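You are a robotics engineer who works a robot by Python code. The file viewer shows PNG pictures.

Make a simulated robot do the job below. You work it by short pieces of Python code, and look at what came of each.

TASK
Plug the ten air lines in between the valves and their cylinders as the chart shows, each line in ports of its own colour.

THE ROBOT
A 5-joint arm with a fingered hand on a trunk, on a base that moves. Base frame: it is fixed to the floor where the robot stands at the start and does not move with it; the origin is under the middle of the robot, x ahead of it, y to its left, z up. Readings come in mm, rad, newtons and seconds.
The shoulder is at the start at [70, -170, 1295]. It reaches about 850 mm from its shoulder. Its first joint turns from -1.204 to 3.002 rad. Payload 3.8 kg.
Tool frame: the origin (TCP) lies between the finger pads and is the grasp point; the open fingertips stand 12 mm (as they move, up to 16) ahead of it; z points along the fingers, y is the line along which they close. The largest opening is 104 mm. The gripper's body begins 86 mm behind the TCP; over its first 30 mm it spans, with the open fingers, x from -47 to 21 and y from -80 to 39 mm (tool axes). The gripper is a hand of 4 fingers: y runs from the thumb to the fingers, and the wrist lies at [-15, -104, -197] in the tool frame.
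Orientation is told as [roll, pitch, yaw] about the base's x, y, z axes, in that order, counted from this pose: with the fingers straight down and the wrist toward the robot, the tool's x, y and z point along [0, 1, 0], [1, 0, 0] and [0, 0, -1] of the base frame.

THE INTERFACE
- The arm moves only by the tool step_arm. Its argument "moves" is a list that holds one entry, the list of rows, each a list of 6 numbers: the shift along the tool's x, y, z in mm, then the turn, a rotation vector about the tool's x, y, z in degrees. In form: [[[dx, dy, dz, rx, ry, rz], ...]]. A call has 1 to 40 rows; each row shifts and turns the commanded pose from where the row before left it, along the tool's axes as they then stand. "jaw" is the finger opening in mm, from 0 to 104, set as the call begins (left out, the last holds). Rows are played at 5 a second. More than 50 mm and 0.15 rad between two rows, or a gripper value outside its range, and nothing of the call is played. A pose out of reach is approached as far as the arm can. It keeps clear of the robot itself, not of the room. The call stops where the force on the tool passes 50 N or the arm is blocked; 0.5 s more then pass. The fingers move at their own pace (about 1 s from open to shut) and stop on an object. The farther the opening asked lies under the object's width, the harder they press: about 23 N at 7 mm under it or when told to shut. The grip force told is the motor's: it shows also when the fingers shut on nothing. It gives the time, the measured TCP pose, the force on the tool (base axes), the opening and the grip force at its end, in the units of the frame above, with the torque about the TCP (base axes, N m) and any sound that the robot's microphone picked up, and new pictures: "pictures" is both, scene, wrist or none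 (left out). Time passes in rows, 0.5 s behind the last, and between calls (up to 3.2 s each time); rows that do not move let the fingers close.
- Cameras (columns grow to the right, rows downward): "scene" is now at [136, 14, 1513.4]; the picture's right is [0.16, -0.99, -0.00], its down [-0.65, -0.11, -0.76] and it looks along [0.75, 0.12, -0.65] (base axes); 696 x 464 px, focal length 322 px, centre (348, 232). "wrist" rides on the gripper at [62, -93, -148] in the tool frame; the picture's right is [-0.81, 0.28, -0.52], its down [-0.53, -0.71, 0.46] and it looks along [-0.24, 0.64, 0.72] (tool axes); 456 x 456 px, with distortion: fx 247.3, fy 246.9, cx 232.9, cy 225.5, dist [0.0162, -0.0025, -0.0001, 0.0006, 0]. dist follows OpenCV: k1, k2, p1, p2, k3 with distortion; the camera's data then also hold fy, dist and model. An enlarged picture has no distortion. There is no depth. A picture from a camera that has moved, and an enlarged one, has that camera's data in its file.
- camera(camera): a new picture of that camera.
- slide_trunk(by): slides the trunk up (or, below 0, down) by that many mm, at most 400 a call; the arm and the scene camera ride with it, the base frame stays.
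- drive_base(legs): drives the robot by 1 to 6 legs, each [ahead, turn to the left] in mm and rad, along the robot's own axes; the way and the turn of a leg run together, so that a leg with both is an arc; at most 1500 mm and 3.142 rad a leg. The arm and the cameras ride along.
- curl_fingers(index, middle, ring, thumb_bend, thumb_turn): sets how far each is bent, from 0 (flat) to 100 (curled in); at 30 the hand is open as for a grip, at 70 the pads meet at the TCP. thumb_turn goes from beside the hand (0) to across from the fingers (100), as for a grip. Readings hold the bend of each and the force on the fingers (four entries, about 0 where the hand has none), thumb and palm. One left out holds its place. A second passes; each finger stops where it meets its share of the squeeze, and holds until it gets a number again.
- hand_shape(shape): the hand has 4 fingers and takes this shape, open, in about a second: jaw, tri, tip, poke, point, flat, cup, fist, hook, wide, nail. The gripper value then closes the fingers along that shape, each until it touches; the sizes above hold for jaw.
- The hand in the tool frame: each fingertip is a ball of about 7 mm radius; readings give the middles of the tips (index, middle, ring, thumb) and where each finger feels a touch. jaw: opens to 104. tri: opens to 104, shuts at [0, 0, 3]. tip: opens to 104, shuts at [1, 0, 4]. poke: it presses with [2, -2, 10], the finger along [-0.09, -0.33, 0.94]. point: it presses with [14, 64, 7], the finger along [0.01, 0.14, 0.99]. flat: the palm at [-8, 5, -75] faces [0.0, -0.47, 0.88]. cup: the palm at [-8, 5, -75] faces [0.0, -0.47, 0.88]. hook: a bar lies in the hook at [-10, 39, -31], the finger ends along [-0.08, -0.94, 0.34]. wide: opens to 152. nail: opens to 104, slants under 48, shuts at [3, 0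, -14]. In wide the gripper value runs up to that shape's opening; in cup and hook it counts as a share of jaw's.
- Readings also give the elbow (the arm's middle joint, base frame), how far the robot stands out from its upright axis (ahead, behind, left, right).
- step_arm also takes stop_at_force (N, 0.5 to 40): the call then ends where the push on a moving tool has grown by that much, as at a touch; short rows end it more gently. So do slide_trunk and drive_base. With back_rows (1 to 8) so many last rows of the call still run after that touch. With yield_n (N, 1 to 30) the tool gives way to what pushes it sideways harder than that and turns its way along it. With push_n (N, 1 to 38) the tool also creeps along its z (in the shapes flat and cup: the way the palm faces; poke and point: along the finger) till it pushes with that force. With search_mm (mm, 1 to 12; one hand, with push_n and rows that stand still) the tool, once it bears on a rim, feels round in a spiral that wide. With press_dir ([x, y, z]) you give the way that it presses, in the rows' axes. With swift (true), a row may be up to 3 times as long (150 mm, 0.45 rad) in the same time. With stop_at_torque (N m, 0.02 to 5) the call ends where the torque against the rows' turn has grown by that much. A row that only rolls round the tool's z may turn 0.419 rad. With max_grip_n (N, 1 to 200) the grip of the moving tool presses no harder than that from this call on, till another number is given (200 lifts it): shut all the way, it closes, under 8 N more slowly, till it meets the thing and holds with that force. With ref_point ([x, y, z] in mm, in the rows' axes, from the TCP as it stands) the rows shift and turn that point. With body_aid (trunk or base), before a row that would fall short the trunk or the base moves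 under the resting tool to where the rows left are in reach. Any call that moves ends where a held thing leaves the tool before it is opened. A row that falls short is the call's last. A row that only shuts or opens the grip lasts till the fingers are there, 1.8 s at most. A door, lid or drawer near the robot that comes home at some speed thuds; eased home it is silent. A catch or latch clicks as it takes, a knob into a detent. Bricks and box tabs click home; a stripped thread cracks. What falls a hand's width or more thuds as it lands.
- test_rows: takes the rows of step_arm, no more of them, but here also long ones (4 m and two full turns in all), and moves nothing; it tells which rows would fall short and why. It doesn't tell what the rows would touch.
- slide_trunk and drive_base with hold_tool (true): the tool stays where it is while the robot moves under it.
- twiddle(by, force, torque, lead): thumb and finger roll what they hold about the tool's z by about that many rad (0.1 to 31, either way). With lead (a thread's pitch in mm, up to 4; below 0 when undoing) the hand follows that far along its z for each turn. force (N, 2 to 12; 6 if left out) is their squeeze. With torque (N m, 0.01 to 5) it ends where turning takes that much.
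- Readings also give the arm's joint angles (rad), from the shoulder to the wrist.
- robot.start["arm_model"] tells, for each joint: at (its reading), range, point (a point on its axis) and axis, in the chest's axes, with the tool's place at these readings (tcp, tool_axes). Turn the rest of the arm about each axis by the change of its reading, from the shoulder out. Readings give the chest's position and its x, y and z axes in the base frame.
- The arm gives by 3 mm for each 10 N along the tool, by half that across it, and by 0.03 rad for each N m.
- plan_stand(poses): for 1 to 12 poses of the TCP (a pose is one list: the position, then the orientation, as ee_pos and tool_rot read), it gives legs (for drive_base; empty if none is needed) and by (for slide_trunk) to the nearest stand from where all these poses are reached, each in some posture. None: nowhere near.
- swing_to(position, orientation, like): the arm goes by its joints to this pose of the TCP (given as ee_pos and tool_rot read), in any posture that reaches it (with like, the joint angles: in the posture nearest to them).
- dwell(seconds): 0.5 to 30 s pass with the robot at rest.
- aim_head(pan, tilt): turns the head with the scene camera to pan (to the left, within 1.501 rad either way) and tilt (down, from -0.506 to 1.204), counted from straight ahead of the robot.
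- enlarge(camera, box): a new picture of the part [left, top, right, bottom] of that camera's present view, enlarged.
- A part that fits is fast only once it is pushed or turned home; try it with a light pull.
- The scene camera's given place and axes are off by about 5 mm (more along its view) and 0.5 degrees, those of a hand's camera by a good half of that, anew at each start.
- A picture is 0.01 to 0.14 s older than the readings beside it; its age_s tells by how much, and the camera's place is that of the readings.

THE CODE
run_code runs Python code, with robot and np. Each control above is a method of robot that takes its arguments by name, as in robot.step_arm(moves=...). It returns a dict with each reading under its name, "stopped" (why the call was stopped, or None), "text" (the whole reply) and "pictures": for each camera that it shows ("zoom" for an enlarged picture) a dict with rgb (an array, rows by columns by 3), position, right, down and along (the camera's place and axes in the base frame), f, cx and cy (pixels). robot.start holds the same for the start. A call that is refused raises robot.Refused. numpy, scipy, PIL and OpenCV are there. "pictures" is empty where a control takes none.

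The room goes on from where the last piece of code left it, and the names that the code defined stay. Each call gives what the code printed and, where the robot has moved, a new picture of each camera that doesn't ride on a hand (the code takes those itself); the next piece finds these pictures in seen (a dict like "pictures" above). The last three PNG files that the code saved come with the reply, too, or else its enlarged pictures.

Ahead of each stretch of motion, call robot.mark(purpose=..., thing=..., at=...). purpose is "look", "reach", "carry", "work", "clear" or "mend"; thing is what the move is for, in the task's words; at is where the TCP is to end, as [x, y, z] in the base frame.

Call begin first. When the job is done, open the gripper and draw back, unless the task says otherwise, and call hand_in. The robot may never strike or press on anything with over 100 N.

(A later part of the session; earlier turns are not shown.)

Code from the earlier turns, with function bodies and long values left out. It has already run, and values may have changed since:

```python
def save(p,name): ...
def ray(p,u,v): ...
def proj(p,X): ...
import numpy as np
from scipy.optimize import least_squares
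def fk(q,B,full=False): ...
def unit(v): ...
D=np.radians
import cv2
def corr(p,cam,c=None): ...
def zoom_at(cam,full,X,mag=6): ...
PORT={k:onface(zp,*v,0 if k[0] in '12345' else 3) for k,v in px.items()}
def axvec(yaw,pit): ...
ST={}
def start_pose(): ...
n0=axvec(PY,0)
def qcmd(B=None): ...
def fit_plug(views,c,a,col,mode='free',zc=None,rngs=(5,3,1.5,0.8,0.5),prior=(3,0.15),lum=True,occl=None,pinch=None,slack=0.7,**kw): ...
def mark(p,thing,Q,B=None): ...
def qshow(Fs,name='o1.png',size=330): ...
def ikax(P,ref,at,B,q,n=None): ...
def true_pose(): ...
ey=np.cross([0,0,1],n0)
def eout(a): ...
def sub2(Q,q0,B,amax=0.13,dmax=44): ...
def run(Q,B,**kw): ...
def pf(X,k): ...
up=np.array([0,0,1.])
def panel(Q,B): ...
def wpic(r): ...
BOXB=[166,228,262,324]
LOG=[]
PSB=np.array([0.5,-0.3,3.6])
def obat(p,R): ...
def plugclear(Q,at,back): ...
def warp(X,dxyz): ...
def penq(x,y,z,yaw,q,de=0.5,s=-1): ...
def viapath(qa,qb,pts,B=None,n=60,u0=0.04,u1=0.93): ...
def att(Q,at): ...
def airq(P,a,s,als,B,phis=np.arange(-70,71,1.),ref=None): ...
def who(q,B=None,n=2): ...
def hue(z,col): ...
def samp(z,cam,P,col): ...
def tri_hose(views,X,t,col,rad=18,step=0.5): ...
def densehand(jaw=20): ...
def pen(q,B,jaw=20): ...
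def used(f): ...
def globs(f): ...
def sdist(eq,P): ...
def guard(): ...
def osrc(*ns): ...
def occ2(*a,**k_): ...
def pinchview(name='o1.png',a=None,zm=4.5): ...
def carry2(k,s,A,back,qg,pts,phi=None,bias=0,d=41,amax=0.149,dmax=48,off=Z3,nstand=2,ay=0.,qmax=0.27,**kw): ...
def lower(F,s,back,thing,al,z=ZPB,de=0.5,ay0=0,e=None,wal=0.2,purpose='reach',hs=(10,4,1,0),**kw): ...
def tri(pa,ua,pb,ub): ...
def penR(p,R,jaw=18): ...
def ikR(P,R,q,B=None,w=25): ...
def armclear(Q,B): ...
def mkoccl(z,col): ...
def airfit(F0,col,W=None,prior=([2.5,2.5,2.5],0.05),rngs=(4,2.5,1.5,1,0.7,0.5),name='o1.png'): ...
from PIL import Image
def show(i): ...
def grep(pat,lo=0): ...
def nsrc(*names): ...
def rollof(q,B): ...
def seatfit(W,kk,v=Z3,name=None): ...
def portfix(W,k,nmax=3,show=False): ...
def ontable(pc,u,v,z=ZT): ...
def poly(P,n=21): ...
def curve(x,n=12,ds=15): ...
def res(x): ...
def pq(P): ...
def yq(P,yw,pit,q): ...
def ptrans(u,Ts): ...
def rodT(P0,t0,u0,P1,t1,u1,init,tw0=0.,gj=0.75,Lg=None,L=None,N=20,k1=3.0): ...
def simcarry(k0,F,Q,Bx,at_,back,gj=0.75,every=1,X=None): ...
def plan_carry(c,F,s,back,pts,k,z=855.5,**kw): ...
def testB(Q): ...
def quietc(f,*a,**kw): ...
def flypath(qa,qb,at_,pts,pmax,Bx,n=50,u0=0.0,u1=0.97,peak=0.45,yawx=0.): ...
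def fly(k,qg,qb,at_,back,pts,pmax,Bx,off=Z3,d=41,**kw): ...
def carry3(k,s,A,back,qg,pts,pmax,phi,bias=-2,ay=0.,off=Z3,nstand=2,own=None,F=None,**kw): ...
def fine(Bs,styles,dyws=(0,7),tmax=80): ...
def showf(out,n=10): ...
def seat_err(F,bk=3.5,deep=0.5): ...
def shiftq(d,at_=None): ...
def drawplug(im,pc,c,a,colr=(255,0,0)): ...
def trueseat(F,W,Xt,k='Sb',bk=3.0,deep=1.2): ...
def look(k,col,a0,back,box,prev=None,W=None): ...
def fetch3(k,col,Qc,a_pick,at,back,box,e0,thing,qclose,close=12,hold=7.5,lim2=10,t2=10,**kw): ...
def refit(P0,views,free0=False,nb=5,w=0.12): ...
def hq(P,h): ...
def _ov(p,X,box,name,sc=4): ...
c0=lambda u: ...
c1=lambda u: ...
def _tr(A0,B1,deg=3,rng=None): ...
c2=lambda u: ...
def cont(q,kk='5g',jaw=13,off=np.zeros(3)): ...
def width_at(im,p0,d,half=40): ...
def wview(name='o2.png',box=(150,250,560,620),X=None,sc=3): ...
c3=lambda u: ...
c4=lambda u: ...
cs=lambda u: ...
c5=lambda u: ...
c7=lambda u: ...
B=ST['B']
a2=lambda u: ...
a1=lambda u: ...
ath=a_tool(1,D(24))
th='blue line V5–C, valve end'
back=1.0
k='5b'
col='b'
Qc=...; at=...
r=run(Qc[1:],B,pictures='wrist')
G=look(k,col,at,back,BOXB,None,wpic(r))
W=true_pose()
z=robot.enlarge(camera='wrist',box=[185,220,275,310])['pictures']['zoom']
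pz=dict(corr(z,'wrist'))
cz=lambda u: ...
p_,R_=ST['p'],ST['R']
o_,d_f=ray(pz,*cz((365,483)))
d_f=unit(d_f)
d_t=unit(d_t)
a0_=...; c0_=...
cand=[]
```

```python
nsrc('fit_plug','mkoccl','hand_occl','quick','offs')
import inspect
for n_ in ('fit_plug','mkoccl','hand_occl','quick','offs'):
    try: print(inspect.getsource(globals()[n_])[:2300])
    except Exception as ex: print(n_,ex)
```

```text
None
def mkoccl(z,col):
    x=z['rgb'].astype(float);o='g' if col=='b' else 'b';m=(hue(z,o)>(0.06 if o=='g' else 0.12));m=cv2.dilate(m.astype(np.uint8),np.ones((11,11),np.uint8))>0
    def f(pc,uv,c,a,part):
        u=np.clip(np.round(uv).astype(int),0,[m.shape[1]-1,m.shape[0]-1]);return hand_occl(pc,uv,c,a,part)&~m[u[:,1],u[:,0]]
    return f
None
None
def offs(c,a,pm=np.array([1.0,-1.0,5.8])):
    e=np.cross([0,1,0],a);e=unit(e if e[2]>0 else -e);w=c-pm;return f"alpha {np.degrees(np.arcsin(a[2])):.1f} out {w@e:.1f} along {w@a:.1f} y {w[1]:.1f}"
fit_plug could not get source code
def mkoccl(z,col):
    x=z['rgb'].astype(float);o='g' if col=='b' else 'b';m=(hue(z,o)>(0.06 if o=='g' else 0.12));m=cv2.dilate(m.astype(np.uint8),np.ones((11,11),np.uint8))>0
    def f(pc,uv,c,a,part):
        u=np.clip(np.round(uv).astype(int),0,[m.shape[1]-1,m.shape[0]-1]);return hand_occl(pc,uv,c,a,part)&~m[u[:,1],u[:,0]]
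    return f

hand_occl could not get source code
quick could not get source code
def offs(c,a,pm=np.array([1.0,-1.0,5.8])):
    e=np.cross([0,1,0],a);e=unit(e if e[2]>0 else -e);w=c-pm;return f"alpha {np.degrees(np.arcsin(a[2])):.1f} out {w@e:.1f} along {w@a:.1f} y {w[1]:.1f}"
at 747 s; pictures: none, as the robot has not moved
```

```python
try:
    for n_ in ('fit_plug','hand_occl','quick'): osrc(n_)
except Exception as ex: print(ex);nsrc('osrc')
```

```text
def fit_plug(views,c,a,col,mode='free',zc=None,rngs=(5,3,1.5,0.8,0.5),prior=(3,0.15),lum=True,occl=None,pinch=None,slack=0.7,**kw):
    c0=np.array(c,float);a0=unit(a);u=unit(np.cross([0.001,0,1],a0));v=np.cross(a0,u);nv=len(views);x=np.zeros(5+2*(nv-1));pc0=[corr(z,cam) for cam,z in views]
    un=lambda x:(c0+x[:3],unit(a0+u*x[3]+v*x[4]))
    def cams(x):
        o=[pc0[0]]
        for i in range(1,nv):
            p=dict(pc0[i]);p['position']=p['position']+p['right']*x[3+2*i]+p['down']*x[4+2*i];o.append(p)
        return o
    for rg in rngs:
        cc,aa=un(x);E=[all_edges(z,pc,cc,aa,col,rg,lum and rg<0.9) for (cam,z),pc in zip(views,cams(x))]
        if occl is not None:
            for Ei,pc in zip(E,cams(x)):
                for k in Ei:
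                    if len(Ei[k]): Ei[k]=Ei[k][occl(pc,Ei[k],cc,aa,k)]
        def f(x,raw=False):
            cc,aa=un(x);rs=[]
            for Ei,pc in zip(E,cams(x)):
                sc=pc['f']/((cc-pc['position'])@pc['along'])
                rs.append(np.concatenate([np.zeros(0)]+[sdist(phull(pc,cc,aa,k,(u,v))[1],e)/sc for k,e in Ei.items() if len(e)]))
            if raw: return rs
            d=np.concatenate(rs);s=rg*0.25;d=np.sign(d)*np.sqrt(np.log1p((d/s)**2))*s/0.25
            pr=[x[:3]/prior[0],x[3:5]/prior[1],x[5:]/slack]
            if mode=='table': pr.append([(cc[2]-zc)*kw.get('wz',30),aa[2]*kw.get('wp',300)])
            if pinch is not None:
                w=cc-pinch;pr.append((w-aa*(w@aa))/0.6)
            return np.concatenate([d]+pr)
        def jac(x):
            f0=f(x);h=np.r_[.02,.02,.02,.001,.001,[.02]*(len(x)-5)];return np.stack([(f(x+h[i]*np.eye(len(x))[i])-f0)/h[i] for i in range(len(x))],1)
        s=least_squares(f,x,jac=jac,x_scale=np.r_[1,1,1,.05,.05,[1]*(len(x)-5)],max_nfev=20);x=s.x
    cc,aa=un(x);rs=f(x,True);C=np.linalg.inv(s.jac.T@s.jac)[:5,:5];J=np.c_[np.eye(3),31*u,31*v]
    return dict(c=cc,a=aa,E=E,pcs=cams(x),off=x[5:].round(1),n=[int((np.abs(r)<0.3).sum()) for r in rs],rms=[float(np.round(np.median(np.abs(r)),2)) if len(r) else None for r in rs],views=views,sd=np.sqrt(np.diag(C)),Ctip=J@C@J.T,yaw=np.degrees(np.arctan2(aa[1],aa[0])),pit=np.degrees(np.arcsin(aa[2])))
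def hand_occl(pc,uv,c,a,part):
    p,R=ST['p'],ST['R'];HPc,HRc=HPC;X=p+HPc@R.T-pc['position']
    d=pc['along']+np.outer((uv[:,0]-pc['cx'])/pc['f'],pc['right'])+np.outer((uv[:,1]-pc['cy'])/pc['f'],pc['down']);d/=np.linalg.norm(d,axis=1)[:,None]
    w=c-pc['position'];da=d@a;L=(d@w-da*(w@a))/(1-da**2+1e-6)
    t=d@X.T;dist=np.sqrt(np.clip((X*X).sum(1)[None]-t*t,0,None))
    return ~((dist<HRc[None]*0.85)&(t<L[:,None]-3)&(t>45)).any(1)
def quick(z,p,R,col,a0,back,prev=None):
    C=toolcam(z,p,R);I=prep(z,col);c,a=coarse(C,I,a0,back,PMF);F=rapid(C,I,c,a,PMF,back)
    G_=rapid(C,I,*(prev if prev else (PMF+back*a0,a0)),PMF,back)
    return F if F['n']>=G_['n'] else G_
at 747 s; pictures: none, as the robot has not moved
```

```python
import re
def touchpts(r=None):
    r=ST['r'] if r is None else r;t=r.get('touch')
    return None if t is None or t[0] is None or t[3] is None or isinstance(t[0],str) or isinstance(t[3],str) else (np.array(t[0],float),np.array(t[3],float))
print(ST['r'].get('touch'))
def crookfit(ct0,at0,col='b',kk='5b',W=None,rngs=(2.5,1.5,1,0.7,0.5),pin=None,name='o1.png',prior=([3,3,3],0.12)):
    W=true_pose() if W is None else W;v_,n_=portfix(W,kk,nmax=2);z=robot.enlarge(camera='wrist',box=[175,220,265,310])['pictures']['zoom'];p,R=ST['p'],ST['R']
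    def oc(pc,uv,c,a,part):
        u=uv*900/456+[-100,0];x=z['rgb'].astype(float);return ((u[:,0]<620)&(u[:,1]<545))|((u[:,0]<365)&(u[:,1]<600-0.0*u[:,0]))|(u[:,0]<270)
    tp=touchpts();pin=((tp[0]+tp[1])/2 if tp else ct0) if pin is None else pin
    G_=fit_plug([('wrist',z)],p+R@ct0,R@at0,col,rngs=rngs,prior=prior,occl=oc,pinch=p+R@pin);G_['ct'],G_['at']=R.T@(G_['c']-p),R.T@G_['a'];G_['v']=v_;G_['pin']=pin;G_['z']=z
    t=G_['c']-v_+30*G_['a'];G_['tip']=t;pc_,Rc_=start_pose();G_['e']=(p-v_+R@pin)-(pc_+Rc_@pin)
    print('n',G_['n'],G_['rms'],'ports',n_,'ct',G_['ct'].round(1),'at',G_['at'].round(2),'pin',np.round(pin,1),'ahead %.1f'%((G_['ct']-pin)@G_['at']),'| left %.1f up %.1f'%(np.degrees(np.arcsin(G_['a']@ey)),np.degrees(np.arcsin(G_['a'][2]))),'tip',pf(t,kk).round(1),'e',G_['e'].round(1))
    im=cv2.resize(z['rgb'],None,fx=2,fy=2,interpolation=cv2.INTER_CUBIC);pc=corr(z,'wrist');u_=unit(np.cross(up,G_['a']));w_=np.cross(G_['a'],u_);th_=np.linspace(0,2*np.pi,40)[:,None]
    for s_,rad in ((13,7),(13,3),(29.5,3),(0,7)):
        for u in proj(pc,G_['c']+s_*G_['a']+rad*(np.cos(th_)*u_+np.sin(th_)*w_)): cv2.circle(im,(int(2*u[0]+1),int(2*u[1]+1)),1,(255,0,0),-1)
    for u in proj(pc,PORT[kk]+v_+3.3*(np.cos(th_)*ey+np.sin(th_)*up)): cv2.circle(im,(int(2*u[0]+1),int(2*u[1]+1)),1,(0,255,0),-1)
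    for kk_,P in G_['E'][0].items():
        for u in P: cv2.circle(im,(int(2*u[0]+1),int(2*u[1]+1)),2,(255,255,0),-1)
    Image.fromarray(im).save(name);return G_
Gc=crookfit(np.array([-0.2,0.8,-9.]),unit(np.array([0.89,-0.44,-0.1])))
```

```text
[[-0.8, 8.6, -6.8], None, None, [2.6, -8.6, -8.8]]
n [81] [0.11] ports 1 ct [ 1.8  0.4 -8.7] at [ 0.86 -0.46 -0.21] pin [ 0.9  0.  -7.8] ahead 0.7 | left 13.1 up 39.8 tip [27.6  2.3 31. ] e [-1.6  3.  -0.1]
at 747 s; pictures: o1.png
```

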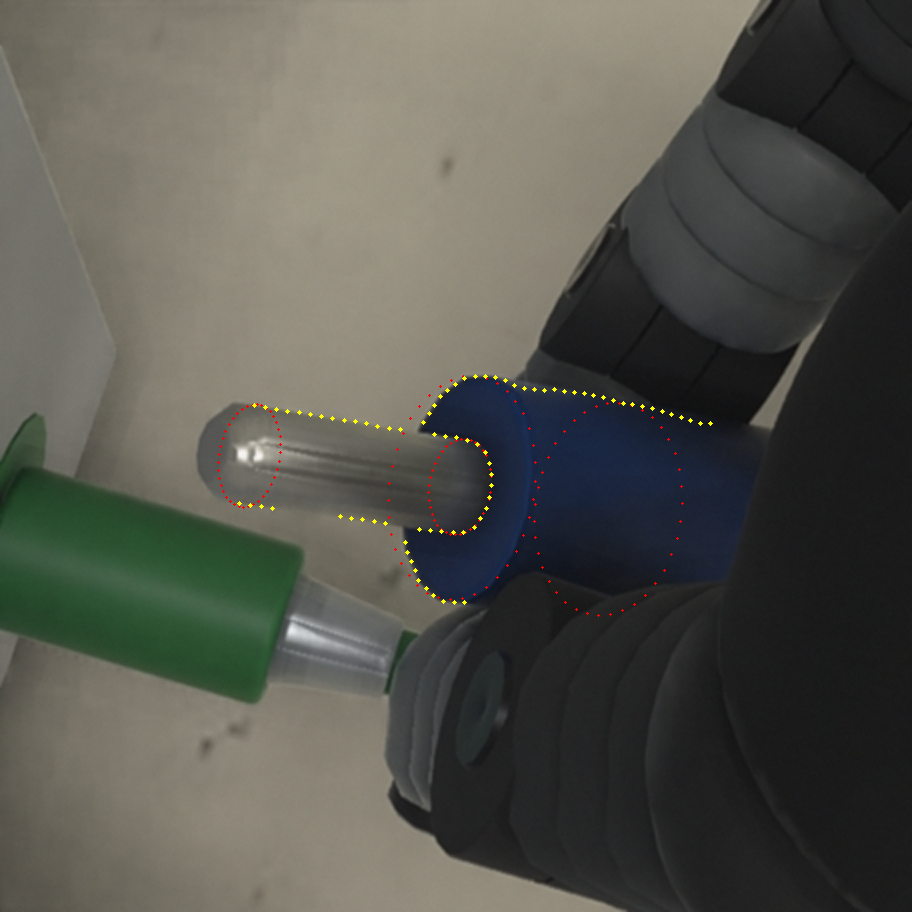

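```python
CK=np.array([0.9,0,-8.5]);print(pf(ST['p']-Gc['v']+ST['R']@CK,k).round(1));ek=Gc['e'].copy();q0=qcmd();avk=fk(q0,B)[1].T@n0
def ckq(d,l,u,q,av=None): return ikax(PORT[k]-d*n0+l*ey+u*up-ek,CK,avk if av is None else av,B,q)
q1=ckq(42,-5,-6,q0);q2=ckq(33,-5.5,-13.5,q1);Q=sub2([q1,q2],q0,B,dmax=11);print(len(Q),[pen(q,B,8) for q in Q],panel(Q,B).round(),testB(Q))
robot.mark(purpose='work',thing='feed the plug into port 5b',at=fk(q2,B)[0].round().tolist());r=run(Q,B);print(r.get('touch'),r['finger forces'],r['fingertips'])
def crookfit(ct0,at0,col='b',kk='5b',W=None,rngs=(2.5,1.5,1,0.7,0.5),pin=None,name='o1.png',prior=([3,3,3],0.12),x0=165):
    W=true_pose() if W is None else W;v_,n_=portfix(W,kk,nmax=2);z=robot.enlarge(camera='wrist',box=[x0,220,x0+90,310])['pictures']['zoom'];p,R=ST['p'],ST['R']
    def oc(pc,uv,c,a,part):
        u=uv*900/456+[-(185-x0)*10,0];return ((u[:,0]<620)&(u[:,1]<545))|((u[:,0]<365)&(u[:,1]<600-0.0*u[:,0]))|(u[:,0]<270)
    tp=touchpts();pin=((tp[0]+tp[1])/2 if tp else ct0) if pin is None else pin
    G_=fit_plug([('wrist',z)],p+R@ct0,R@at0,col,rngs=rngs,prior=prior,occl=oc,pinch=p+R@pin);G_['ct'],G_['at']=R.T@(G_['c']-p),R.T@G_['a'];G_['v']=v_;G_['pin']=pin;G_['z']=z
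    t=G_['c']-v_+30.5*G_['a'];G_['tip']=t;pc_,Rc_=start_pose();G_['e']=(p-v_+R@pin)-(pc_+Rc_@pin)
    print('n',G_['n'],G_['rms'],'ports',n_,'ct',G_['ct'].round(1),'at',G_['at'].round(2),'pin',np.round(pin,1),'ahead %.1f'%((G_['ct']-pin)@G_['at']),'| left %.1f up %.1f'%(np.degrees(np.arcsin(G_['a']@ey)),np.degrees(np.arcsin(G_['a'][2]))),'tip',pf(t,kk).round(1),'centre',pf(G_['c']-v_,kk).round(1),'e',G_['e'].round(1))
    im=cv2.resize(z['rgb'],None,fx=2,fy=2,interpolation=cv2.INTER_CUBIC);pc=corr(z,'wrist');u_=unit(np.cross(up,G_['a']));w_=np.cross(G_['a'],u_);th_=np.linspace(0,2*np.pi,40)[:,None]
    for s_,rad in ((13,7),(13,3),(29.5,3),(0,7)):
        for u in proj(pc,G_['c']+s_*G_['a']+rad*(np.cos(th_)*u_+np.sin(th_)*w_)): cv2.circle(im,(int(2*u[0]+1),int(2*u[1]+1)),1,(255,0,0),-1)
    for u in proj(pc,PORT[kk]+v_+3.3*(np.cos(th_)*ey+np.sin(th_)*up)): cv2.circle(im,(int(2*u[0]+1),int(2*u[1]+1)),1,(0,255,0),-1)
    for kk_,P in G_['E'][0].items():
        for u in P: cv2.circle(im,(int(2*u[0]+1),int(2*u[1]+1)),2,(255,255,0),-1)
    Image.fromarray(im).save(name);return G_
Gc=crookfit(Gc['ct'],unit(np.array([0.92,-0.38,-0.03])),rngs=(4,2.5,1.5,1,0.7,0.5))
```

```text
[50.3 -3.9 11.4]
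4 [{}, {}, {}, {'pl': 9}] [29. 26. 21. 17.] every row is in reach
  t 748.0 F [ 0.4  0.  -0.8] w 3.5 g 1.0 stop None heard None
[[0.1, 8.5, -7.8], None, None, [3.3, -7.1, -8.5]] [0.3, 0.0, 0.0, 0.0, 0.3, 0.0] [[1.2, 9.3, 3.9], [-8.7, -4.2, -48.4], [-25.0, -6.7, -56.9], [-0.2, -9.9, 3.4]]
n [70] [0.1] ports 0 ct [ 1.5  1.2 -8.5] at [ 0.88 -0.47 -0.04] pin [ 1.7  0.7 -8.2] ahead -0.4 | left 15.1 up 31.3 tip [5.4 0.2 1.4] centre [ 30.2  -7.8 -14.5] e [ 0.8  2.  -0.8]
at 748 s; pictures: scene, o1.png
```

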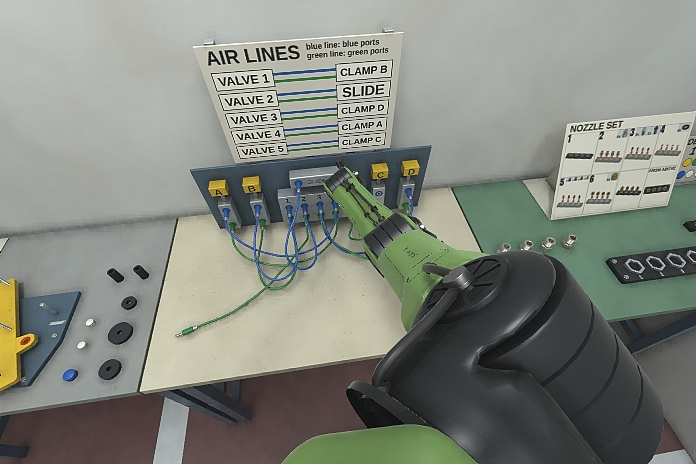

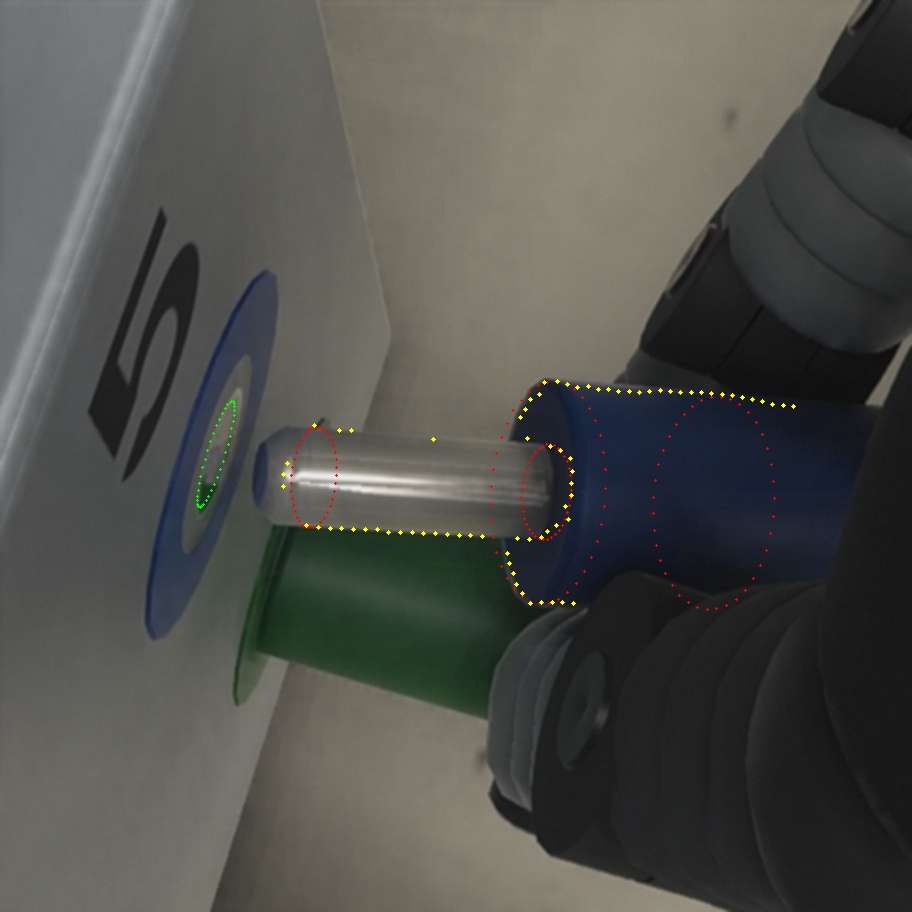

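```python
def crookman(G_,tip,front,pin=None,kk='5b',LT=31.0,ratio=None):
    pc=dict(corr(G_['z'],'wrist'));p,R=ST['p'],ST['R'];pin=G_['pin'] if pin is None else pin;P0=p+R@pin
    def f(x):
        c=x[:3];a=axvec(x[3],x[4]);u=(proj(pc,np.array([c+LT*a,c+13*a]))+0.5)*2;w=c-P0;o=[(u[0]-tip)/3,(u[1]-front)/3,(w-(w@a)*a)/0.8]
        if ratio is not None: o.append([(-(unit(c+13*a-pc['position'])@a)-ratio)/0.03])
        return np.concatenate(o)
    s_=least_squares(f,np.r_[G_['c'],np.arctan2(G_['a'][1],G_['a'][0]),np.arcsin(G_['a'][2])]);x=s_.x;c,a=x[:3],axvec(x[3],x[4]);H=dict(G_);H.update(c=c,a=a,ct=R.T@(c-p),at=R.T@a,tip=c-G_['v']+LT*a)
    print('res',np.abs(s_.fun).max().round(1),'ratio %.2f'%-(unit(c+13*a-pc['position'])@a),'ct',H['ct'].round(1),'at',H['at'].round(2),'| left %.1f up %.1f'%(np.degrees(np.arcsin(a@ey)),np.degrees(np.arcsin(a[2]))),'tip',pf(H['tip'],kk).round(1),'centre',pf(c-G_['v'],kk).round(1));return H
H=crookman(Gc,(262,476),(544,492));H=crookman(Gc,(262,476),(544,492),ratio=0.39)
pc=corr(Gc['z'],'wrist');print(((proj(pc,PORT[k][None])+0.5)*2).round(),pf(np.array(pc['position']),k).round())
Image.fromarray(Gc['z']['rgb'][150:330,50:330]).resize((1120,720),Image.BICUBIC).save('o1.png')
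```

```text
res 1.0 ratio 0.17 ct [ 0.4  1.5 -9.1] at [ 0.89 -0.34  0.3 ] | left 13.7 up 10.1 tip [ 1.9 -0.7 -8.9] centre [ 31.6  -8.  -14.4]
res 1.8 ratio 0.36 ct [ 1.2  1.1 -9. ] at [ 0.9  -0.42  0.12] | left 14.7 up 21.1 tip [ 2.9  0.1 -2.9] centre [ 30.8  -7.8 -14.1]
[[216. 454.]] [ 25.  21. 153.]
at 748 s; pictures: o1.png
```

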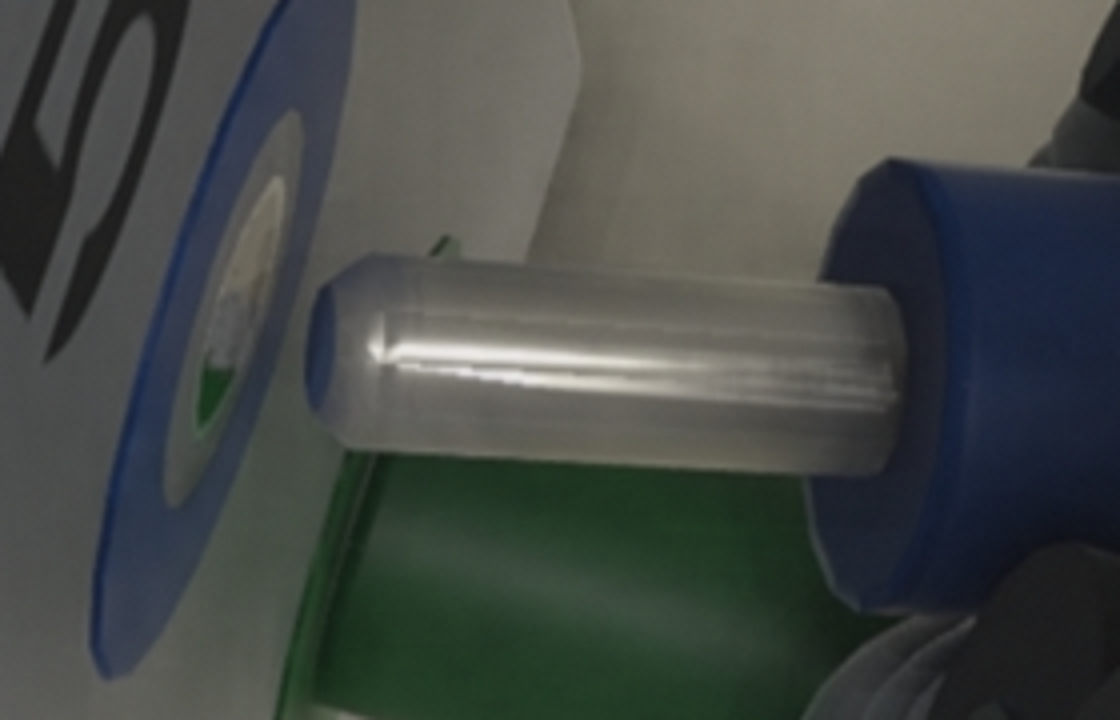

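```python
q0=qcmd();pc_,Rc_=start_pose();ek=(PORT[k]-30.4*n0-7.8*ey-14.2*up)-(pc_+Rc_@CK);print(ek.round(1));Q=[];q=q0
for P_ in ((27.6,-7.8,-12.0),(25.8,-7.6,-9.6),(26.2,-7,-6.6),(26.8,-5,-3.2),(27.1,-2.3,-0.6),(26.8,0.3,0.8)):
    q=ckq(*P_,q);Q.append(q)
r=run(np.array(Q),B,stop_at_force=6);print(r.get('touch'),r['finger forces'],r['fingertips'])
Gc=crookfit(Gc['ct'],unit(np.array([0.92,-0.15,0.33])),rngs=(4,2.5,1.5,1,0.7,0.5))
```

```text
[ 1.2  0.8 -0.8]
  t 749.6 F [ 0.3 -0.6  0.5] w 3.5 g 0.9 stop None heard None
[[-1.7, 13.1, -15.8], None, None, [2.9, -8.2, -9.4]] [0.6, 0.0, 0.0, 0.0, 0.5, 0.0] [[1.2, 9.3, 3.9], [-8.7, -4.2, -48.4], [-25.0, -6.7, -56.9], [-0.2, -9.9, 3.4]]
n [76] [0.06] ports 1 ct [  0.9   0.3 -11.9] at [ 0.88 -0.47  0.06] pin [  0.6   2.4 -12.6] ahead 1.3 | left 16.9 up 25.5 tip [ 3.1  9.1 16.1] centre [29.2  0.2  2.9] e [ 0.1  2.  -1.5]
at 750 s; pictures: scene, o1.png
```

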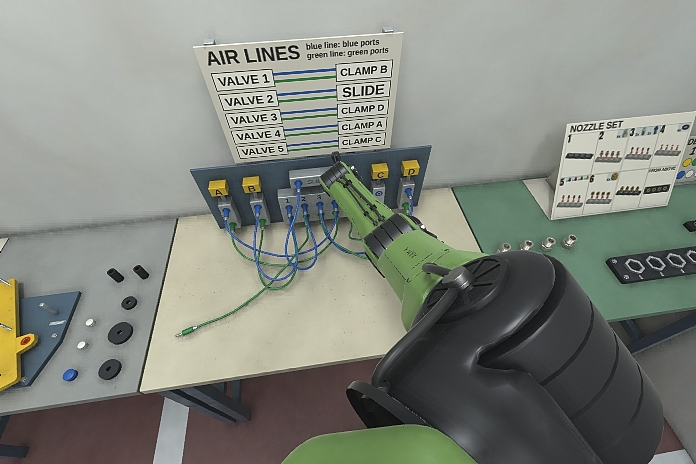

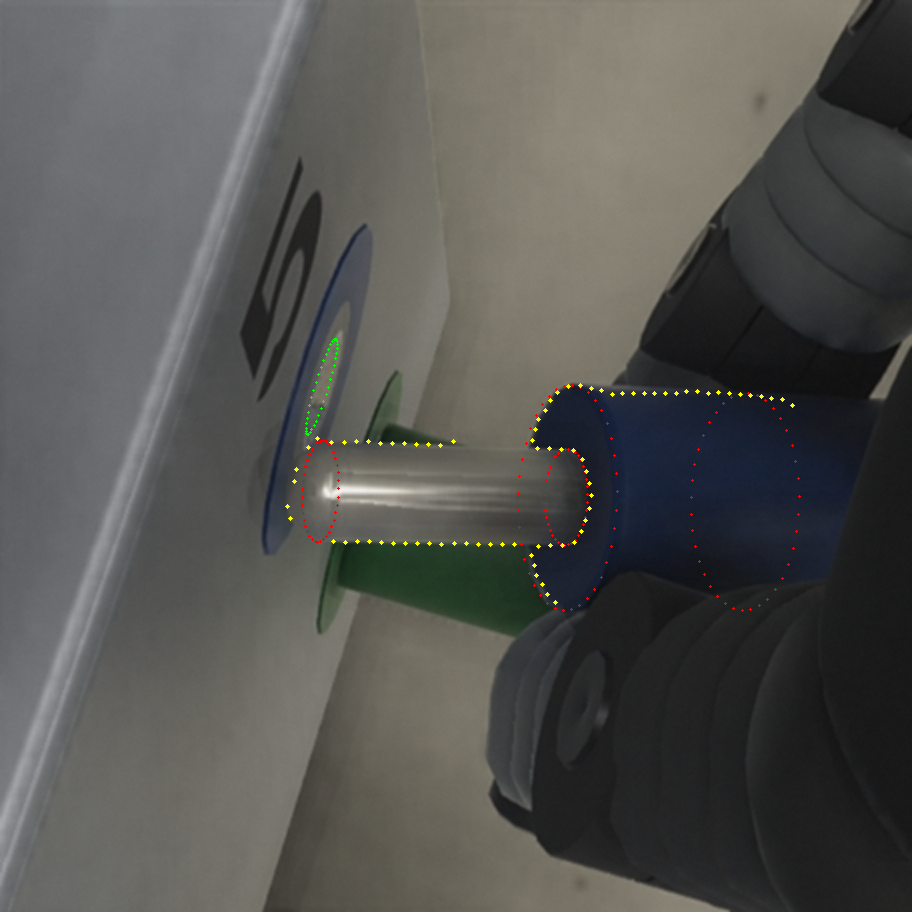

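```python
q0=qcmd();CK=np.array([0.8,1.0,-12.0]);pc_,Rc_=start_pose();ek=(ST['p']-Gc['v']+ST['R']@CK)-(pc_+Rc_@CK);print(pf(ST['p']-Gc['v']+ST['R']@CK,k).round(1),ek.round(1));Q=[];q=q0
for P_ in ((33,0,2),(35,-2,-5),(34.5,-4,-11.5)):
    q=ckq(*P_,q);Q.append(q)
r=run(np.array(Q),B,jaw=0,max_grip_n=7);print(r.get('touch'),r['finger forces'],r['fingertips'])
Gc=crookfit(Gc['ct'],unit(np.array([0.95,-0.25,0.1])),rngs=(4,2.5,1.5,1,0.7,0.5))
```

```text
[29.3 -0.5  2.7] [ 0.1  2.  -1.5]
  t 750.9 F [ 0.4 -0.3 -0.2] w 2.8 g 3.7 stop None heard None
[[0.1, 10.6, -14.5], None, None, [2.6, -4.4, -6.4]] [1.0, 0.0, 0.0, 0.1, 1.8, 0.0] [[1.0, 5.8, 3.2], [-7.5, -4.6, -52.9], [-24.9, -6.4, -61.1], [0.6, -6.8, 0.6]]
n [76] [0.09] ports 0 ct [  0.5   2.4 -10.5] at [ 0.92 -0.4   0.01] pin [  1.4   3.1 -10.4] ahead -0.5 | left 11.4 up 27.2 tip [8.4 1.3 1.4] centre [ 34.9  -4.7 -12.6] e [-0.5  2.1 -0.8]
at 751 s; pictures: scene, o1.png
```

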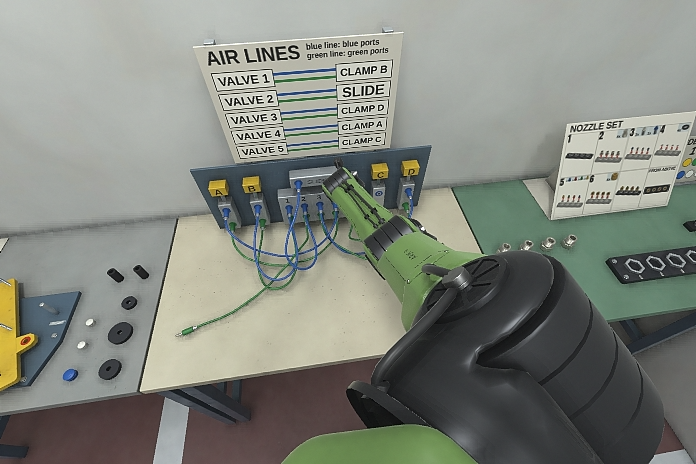

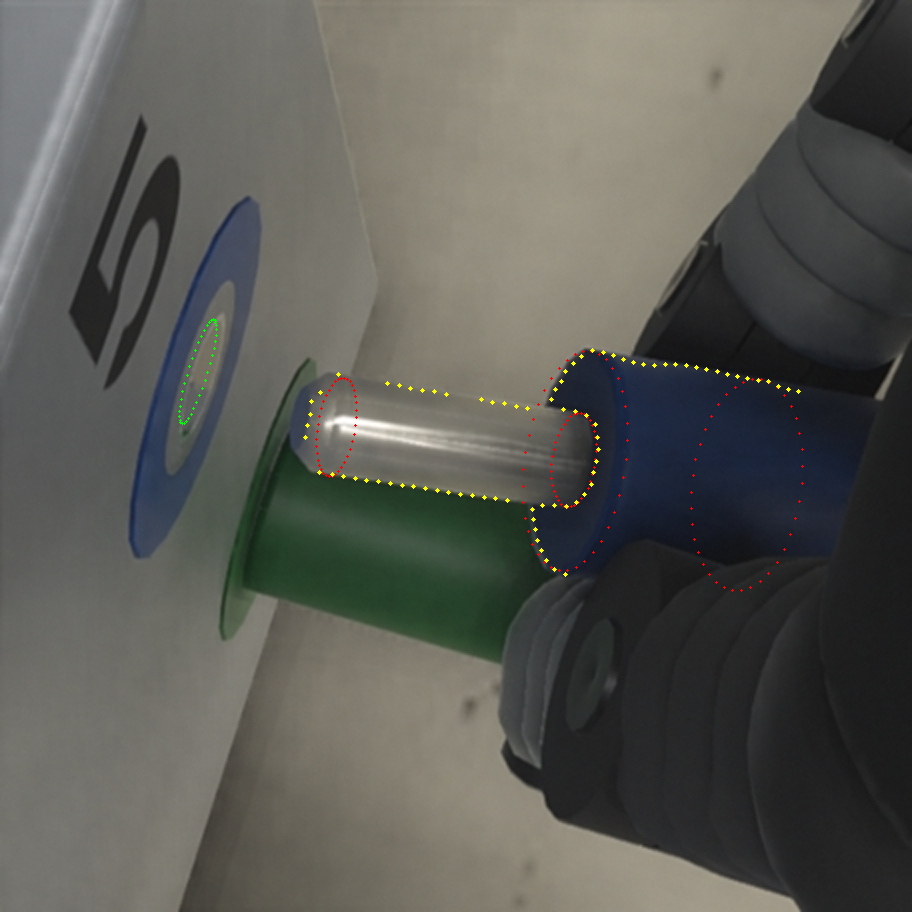

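```python
z6=robot.enlarge(camera='wrist',box=[175,228,251,304])['pictures']['zoom'];im=z6['rgb'].astype(float)
crop=im[120:300,60:330];crop=np.clip((crop/140)**0.7*255,0,255).astype(np.uint8);big=cv2.resize(crop,None,fx=5,fy=5,interpolation=cv2.INTER_CUBIC)
for x in range(0,1350,100): cv2.line(big,(x,0),(x,8),(255,0,0),1)
Image.fromarray(big).save('o1.png');print(z6['f'])
b=(im[:,:,2]-im[:,:,0])[120:300,60:330];b=cv2.resize(cv2.GaussianBlur(b,(0,0),0.7),None,fx=5,fy=5,interpolation=cv2.INTER_CUBIC);Image.fromarray(np.clip(b*3+60,0,255).astype(np.uint8)).save('o2.png')
```

```text
1483.4
at 751 s; pictures: o1.png, o2.png
```

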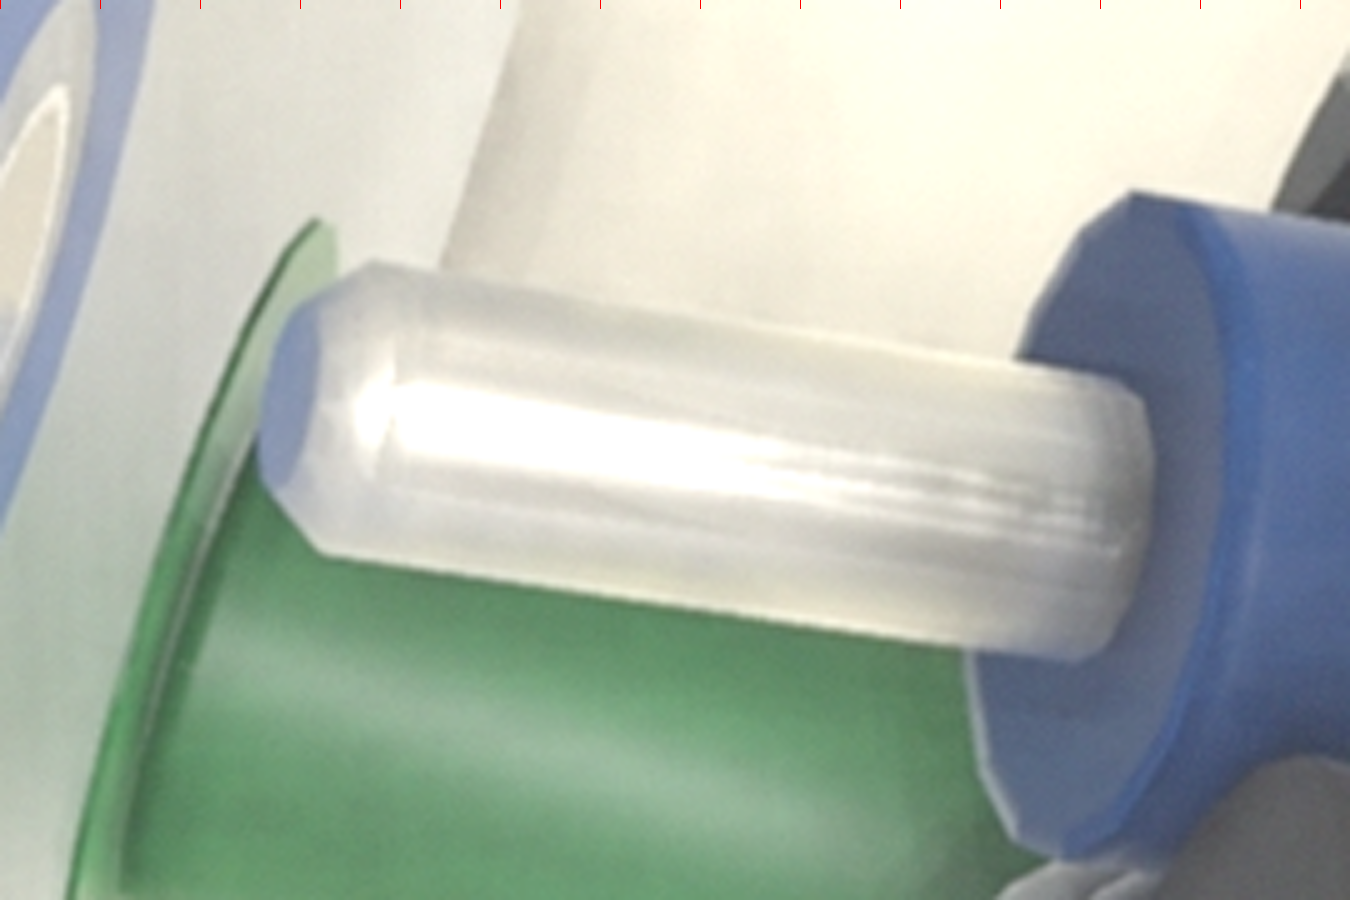

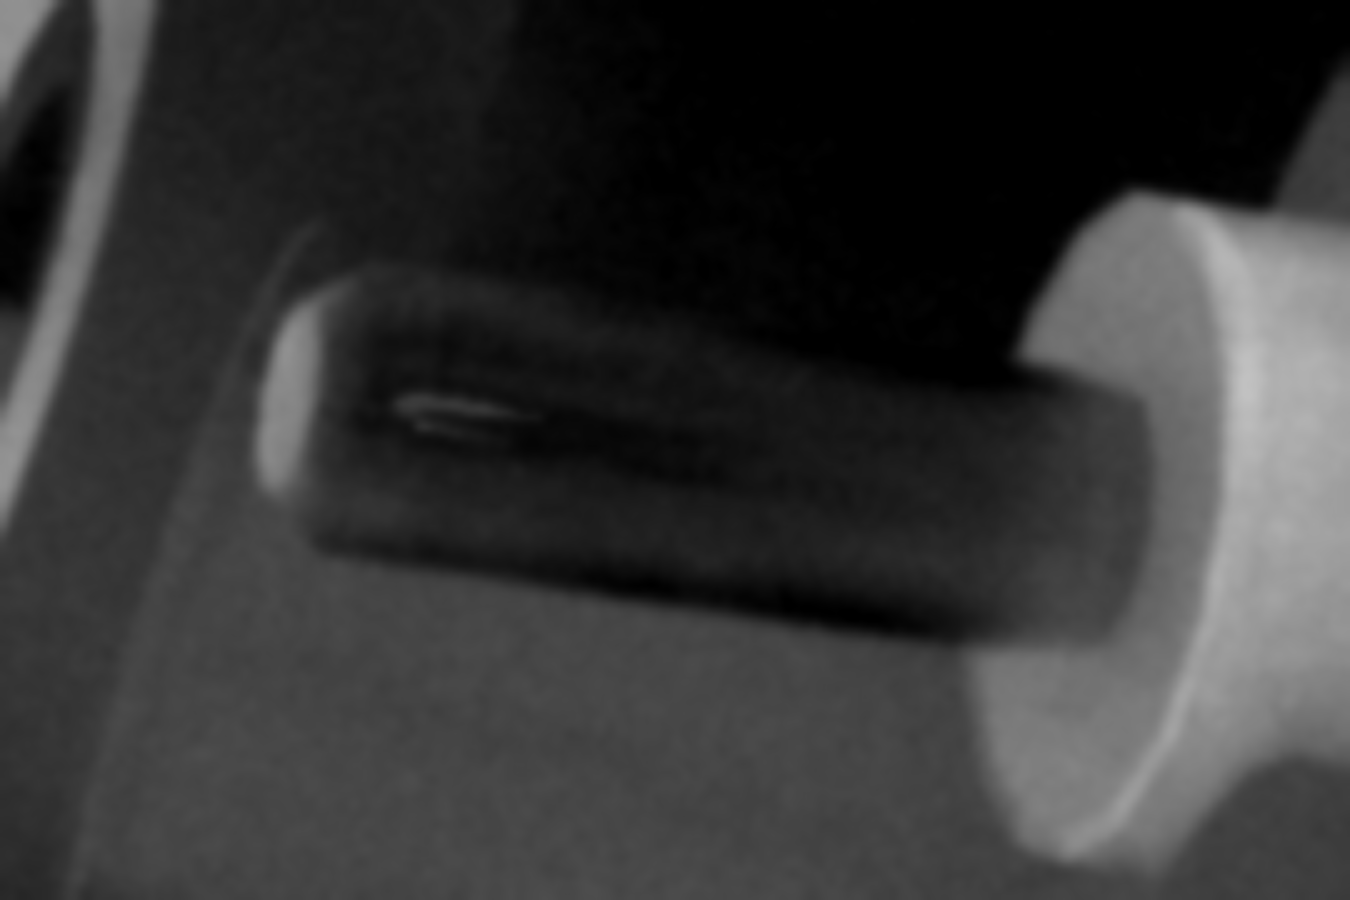

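```python
G6=dict(Gc);G6['z']=z6;cc6=lambda u:(np.array(u)/5+[60,120])*2
W=true_pose();v_,n_=portfix(W,'4b',show=True);v2,n2=portfix(W,'Sg',show=True)
pc=corr(z6,'wrist')
def crookman(G_,tip,front,pin=None,kk='5b',LT=31.3,ratio=None,sr=0.008):
    pc=dict(corr(G_['z'],'wrist'));p,R=ST['p'],ST['R'];pin=G_['pin'] if pin is None else pin;P0=p+R@pin
    def f(x):
        c=x[:3];a=axvec(x[3],x[4]);u=(proj(pc,np.array([c+x[5]*a,c+13*a]))+0.5)*2;w=c-P0;o=[(u[0]-tip)/3,(u[1]-front)/3,(w-(w@a)*a)/0.8,[(x[5]-LT)/0.3]]
        if ratio is not None: o.append([(-(unit(c+13*a-pc['position'])@a)-ratio)/sr])
        return np.concatenate(o)
    s_=least_squares(f,np.r_[G_['c'],np.arctan2(G_['a'][1],G_['a'][0]),np.arcsin(G_['a'][2]),LT]);x=s_.x;c,a=x[:3],axvec(x[3],x[4]);H=dict(G_);H.update(c=c,a=a,ct=R.T@(c-p),at=R.T@a,tip=c-G_['v']+x[5]*a)
    print('res',np.abs(s_.fun).max().round(1),'LT %.1f depth %.1f'%(x[5],(c+13*a-pc['position'])@pc['along']),'ratio %.2f'%-(unit(c+13*a-pc['position'])@a),'ct',H['ct'].round(1),'at',H['at'].round(2),'| left %.1f up %.1f'%(np.degrees(np.arcsin(a@ey)),np.degrees(np.arcsin(a[2]))),'tip',pf(H['tip'],kk).round(1),'centre',pf(c-G_['v'],kk).round(1));return H
H=crookman(G6,cc6((288,400)),cc6((1100,524)),ratio=0.385)
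z4=zoom_at('wrist',W,PORT['4b']-13*n0,6);p4=corr(z4,'wrist');Image.fromarray(z4['rgb']).resize((912,912),Image.BICUBIC).save('o1.png');print(p4['f'],(PORT['4b']-20*n0-p4['position'])@p4['along'],((proj(p4,np.array([PORT['4b'],PORT['4b']-26*n0]))+0.5)*2).round())
z5=zoom_at('wrist',W,PORT['5b'],6);p5=corr(z5,'wrist');im=cv2.resize(z5['rgb'],None,fx=2,fy=2,interpolation=cv2.INTER_CUBIC);th_=np.linspace(0,2*np.pi,60)[:,None]
for rad in (3.5,6,11):
    for u in proj(p5,PORT[k]+rad*(np.cos(th_)*ey+np.sin(th_)*up)): cv2.circle(im,(int(2*u[0]+1),int(2*u[1]+1)),1,(255,0,0),-1)
Image.fromarray(im).save('o2.png')
```

```text
portfix [0. 0. 0.] []
   portfix [0. 0. 0.] []
res 1.2 LT 31.5 depth 162.4 ratio 0.38 ct [ -0.    2.6 -10.3] at [ 0.93 -0.36  0.08] | left 10.5 up 22.6 tip [ 6.8  1.  -1. ] centre [ 35.3  -4.7 -13.1]
1488.2 138.9909712097018 [[192. 381.]
 [725. 535.]]
at 751 s; pictures: o1.png, o2.png
```

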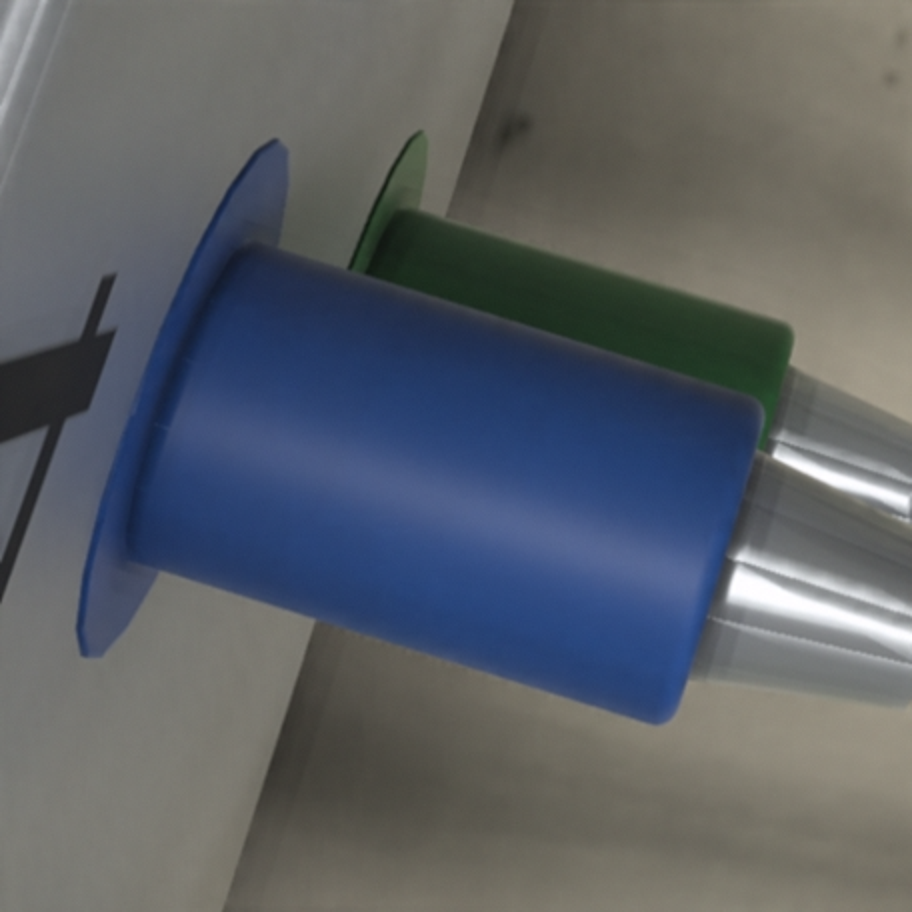

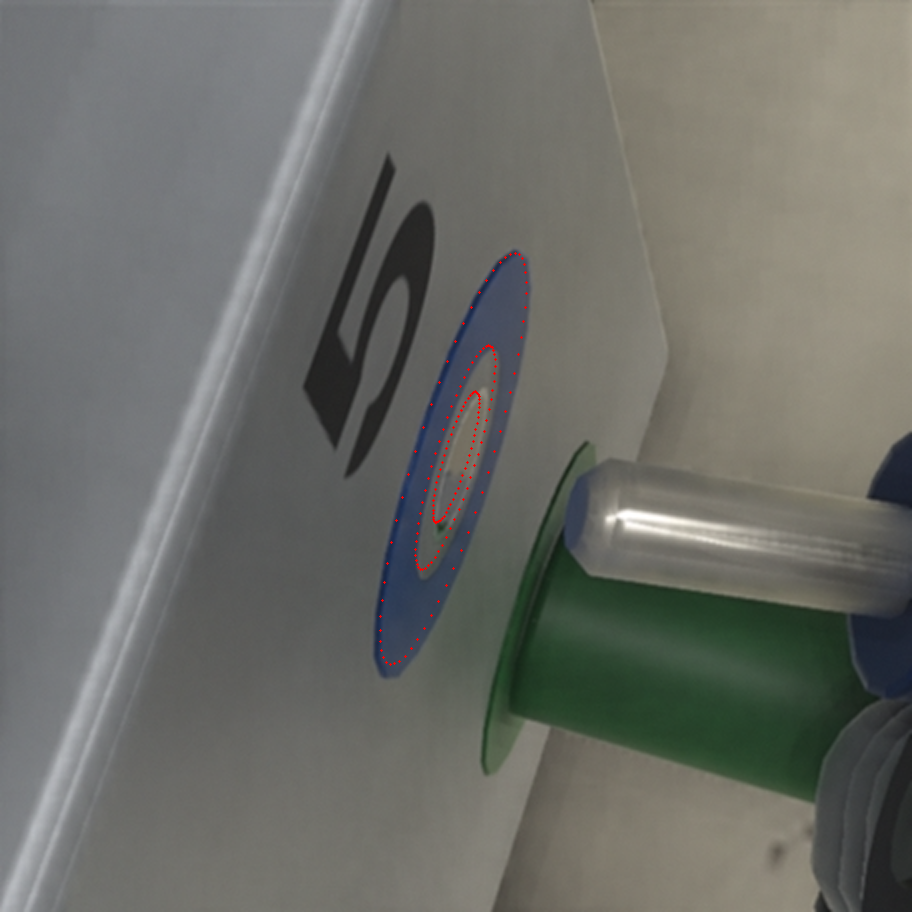

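```python
q0=qcmd();pc_,Rc_=start_pose();C0=pf(pc_+Rc_@CK+ek,k);print(C0.round(1));Q=[];q=q0
for d_ in ((-5,-1.2,-1.2),(-8.3,-1.3,-1.3),(-11.3,-1.0,-0.6)):
    q=ckq(*(C0+d_),q);Q.append(q)
r=run(np.array(Q),B,stop_at_force=5);print(r.get('touch'),r['finger forces'],r['fingertips'])
def big6(name='o1.png',box=[175,228,251,304],crop=(100,320,30,330)):
    W=true_pose();z6=robot.enlarge(camera='wrist',box=box)['pictures']['zoom'];im=z6['rgb'].astype(float);t,b,l,r_=crop
    big=cv2.resize(np.clip((im[t:b,l:r_]/160)**0.7*255,0,255).astype(np.uint8),None,fx=4,fy=4,interpolation=cv2.INTER_CUBIC);Image.fromarray(big).save(name)
    tp=touchpts();return dict(z=z6,v=np.zeros(3),pin=(tp[0]+tp[1])/2 if tp else CK),(lambda u:(np.array(u)/4+[l,t])*2)
G6,cc6=big6()
```

```text
[ 34.5  -4.  -11.5]
  t 751.8 F [-0.5  0.6 -0.2] w 2.8 g 3.2 stop None heard None
[[0.5, 9.5, -13.8], None, None, None] [1.0, 0.0, 0.0, 0.0, 0.1, 0.0] [[1.0, 5.8, 3.2], [-7.5, -4.6, -52.9], [-24.9, -6.4, -61.1], [0.6, -6.8, 0.6]]
at 752 s; pictures: scene, o1.png
```

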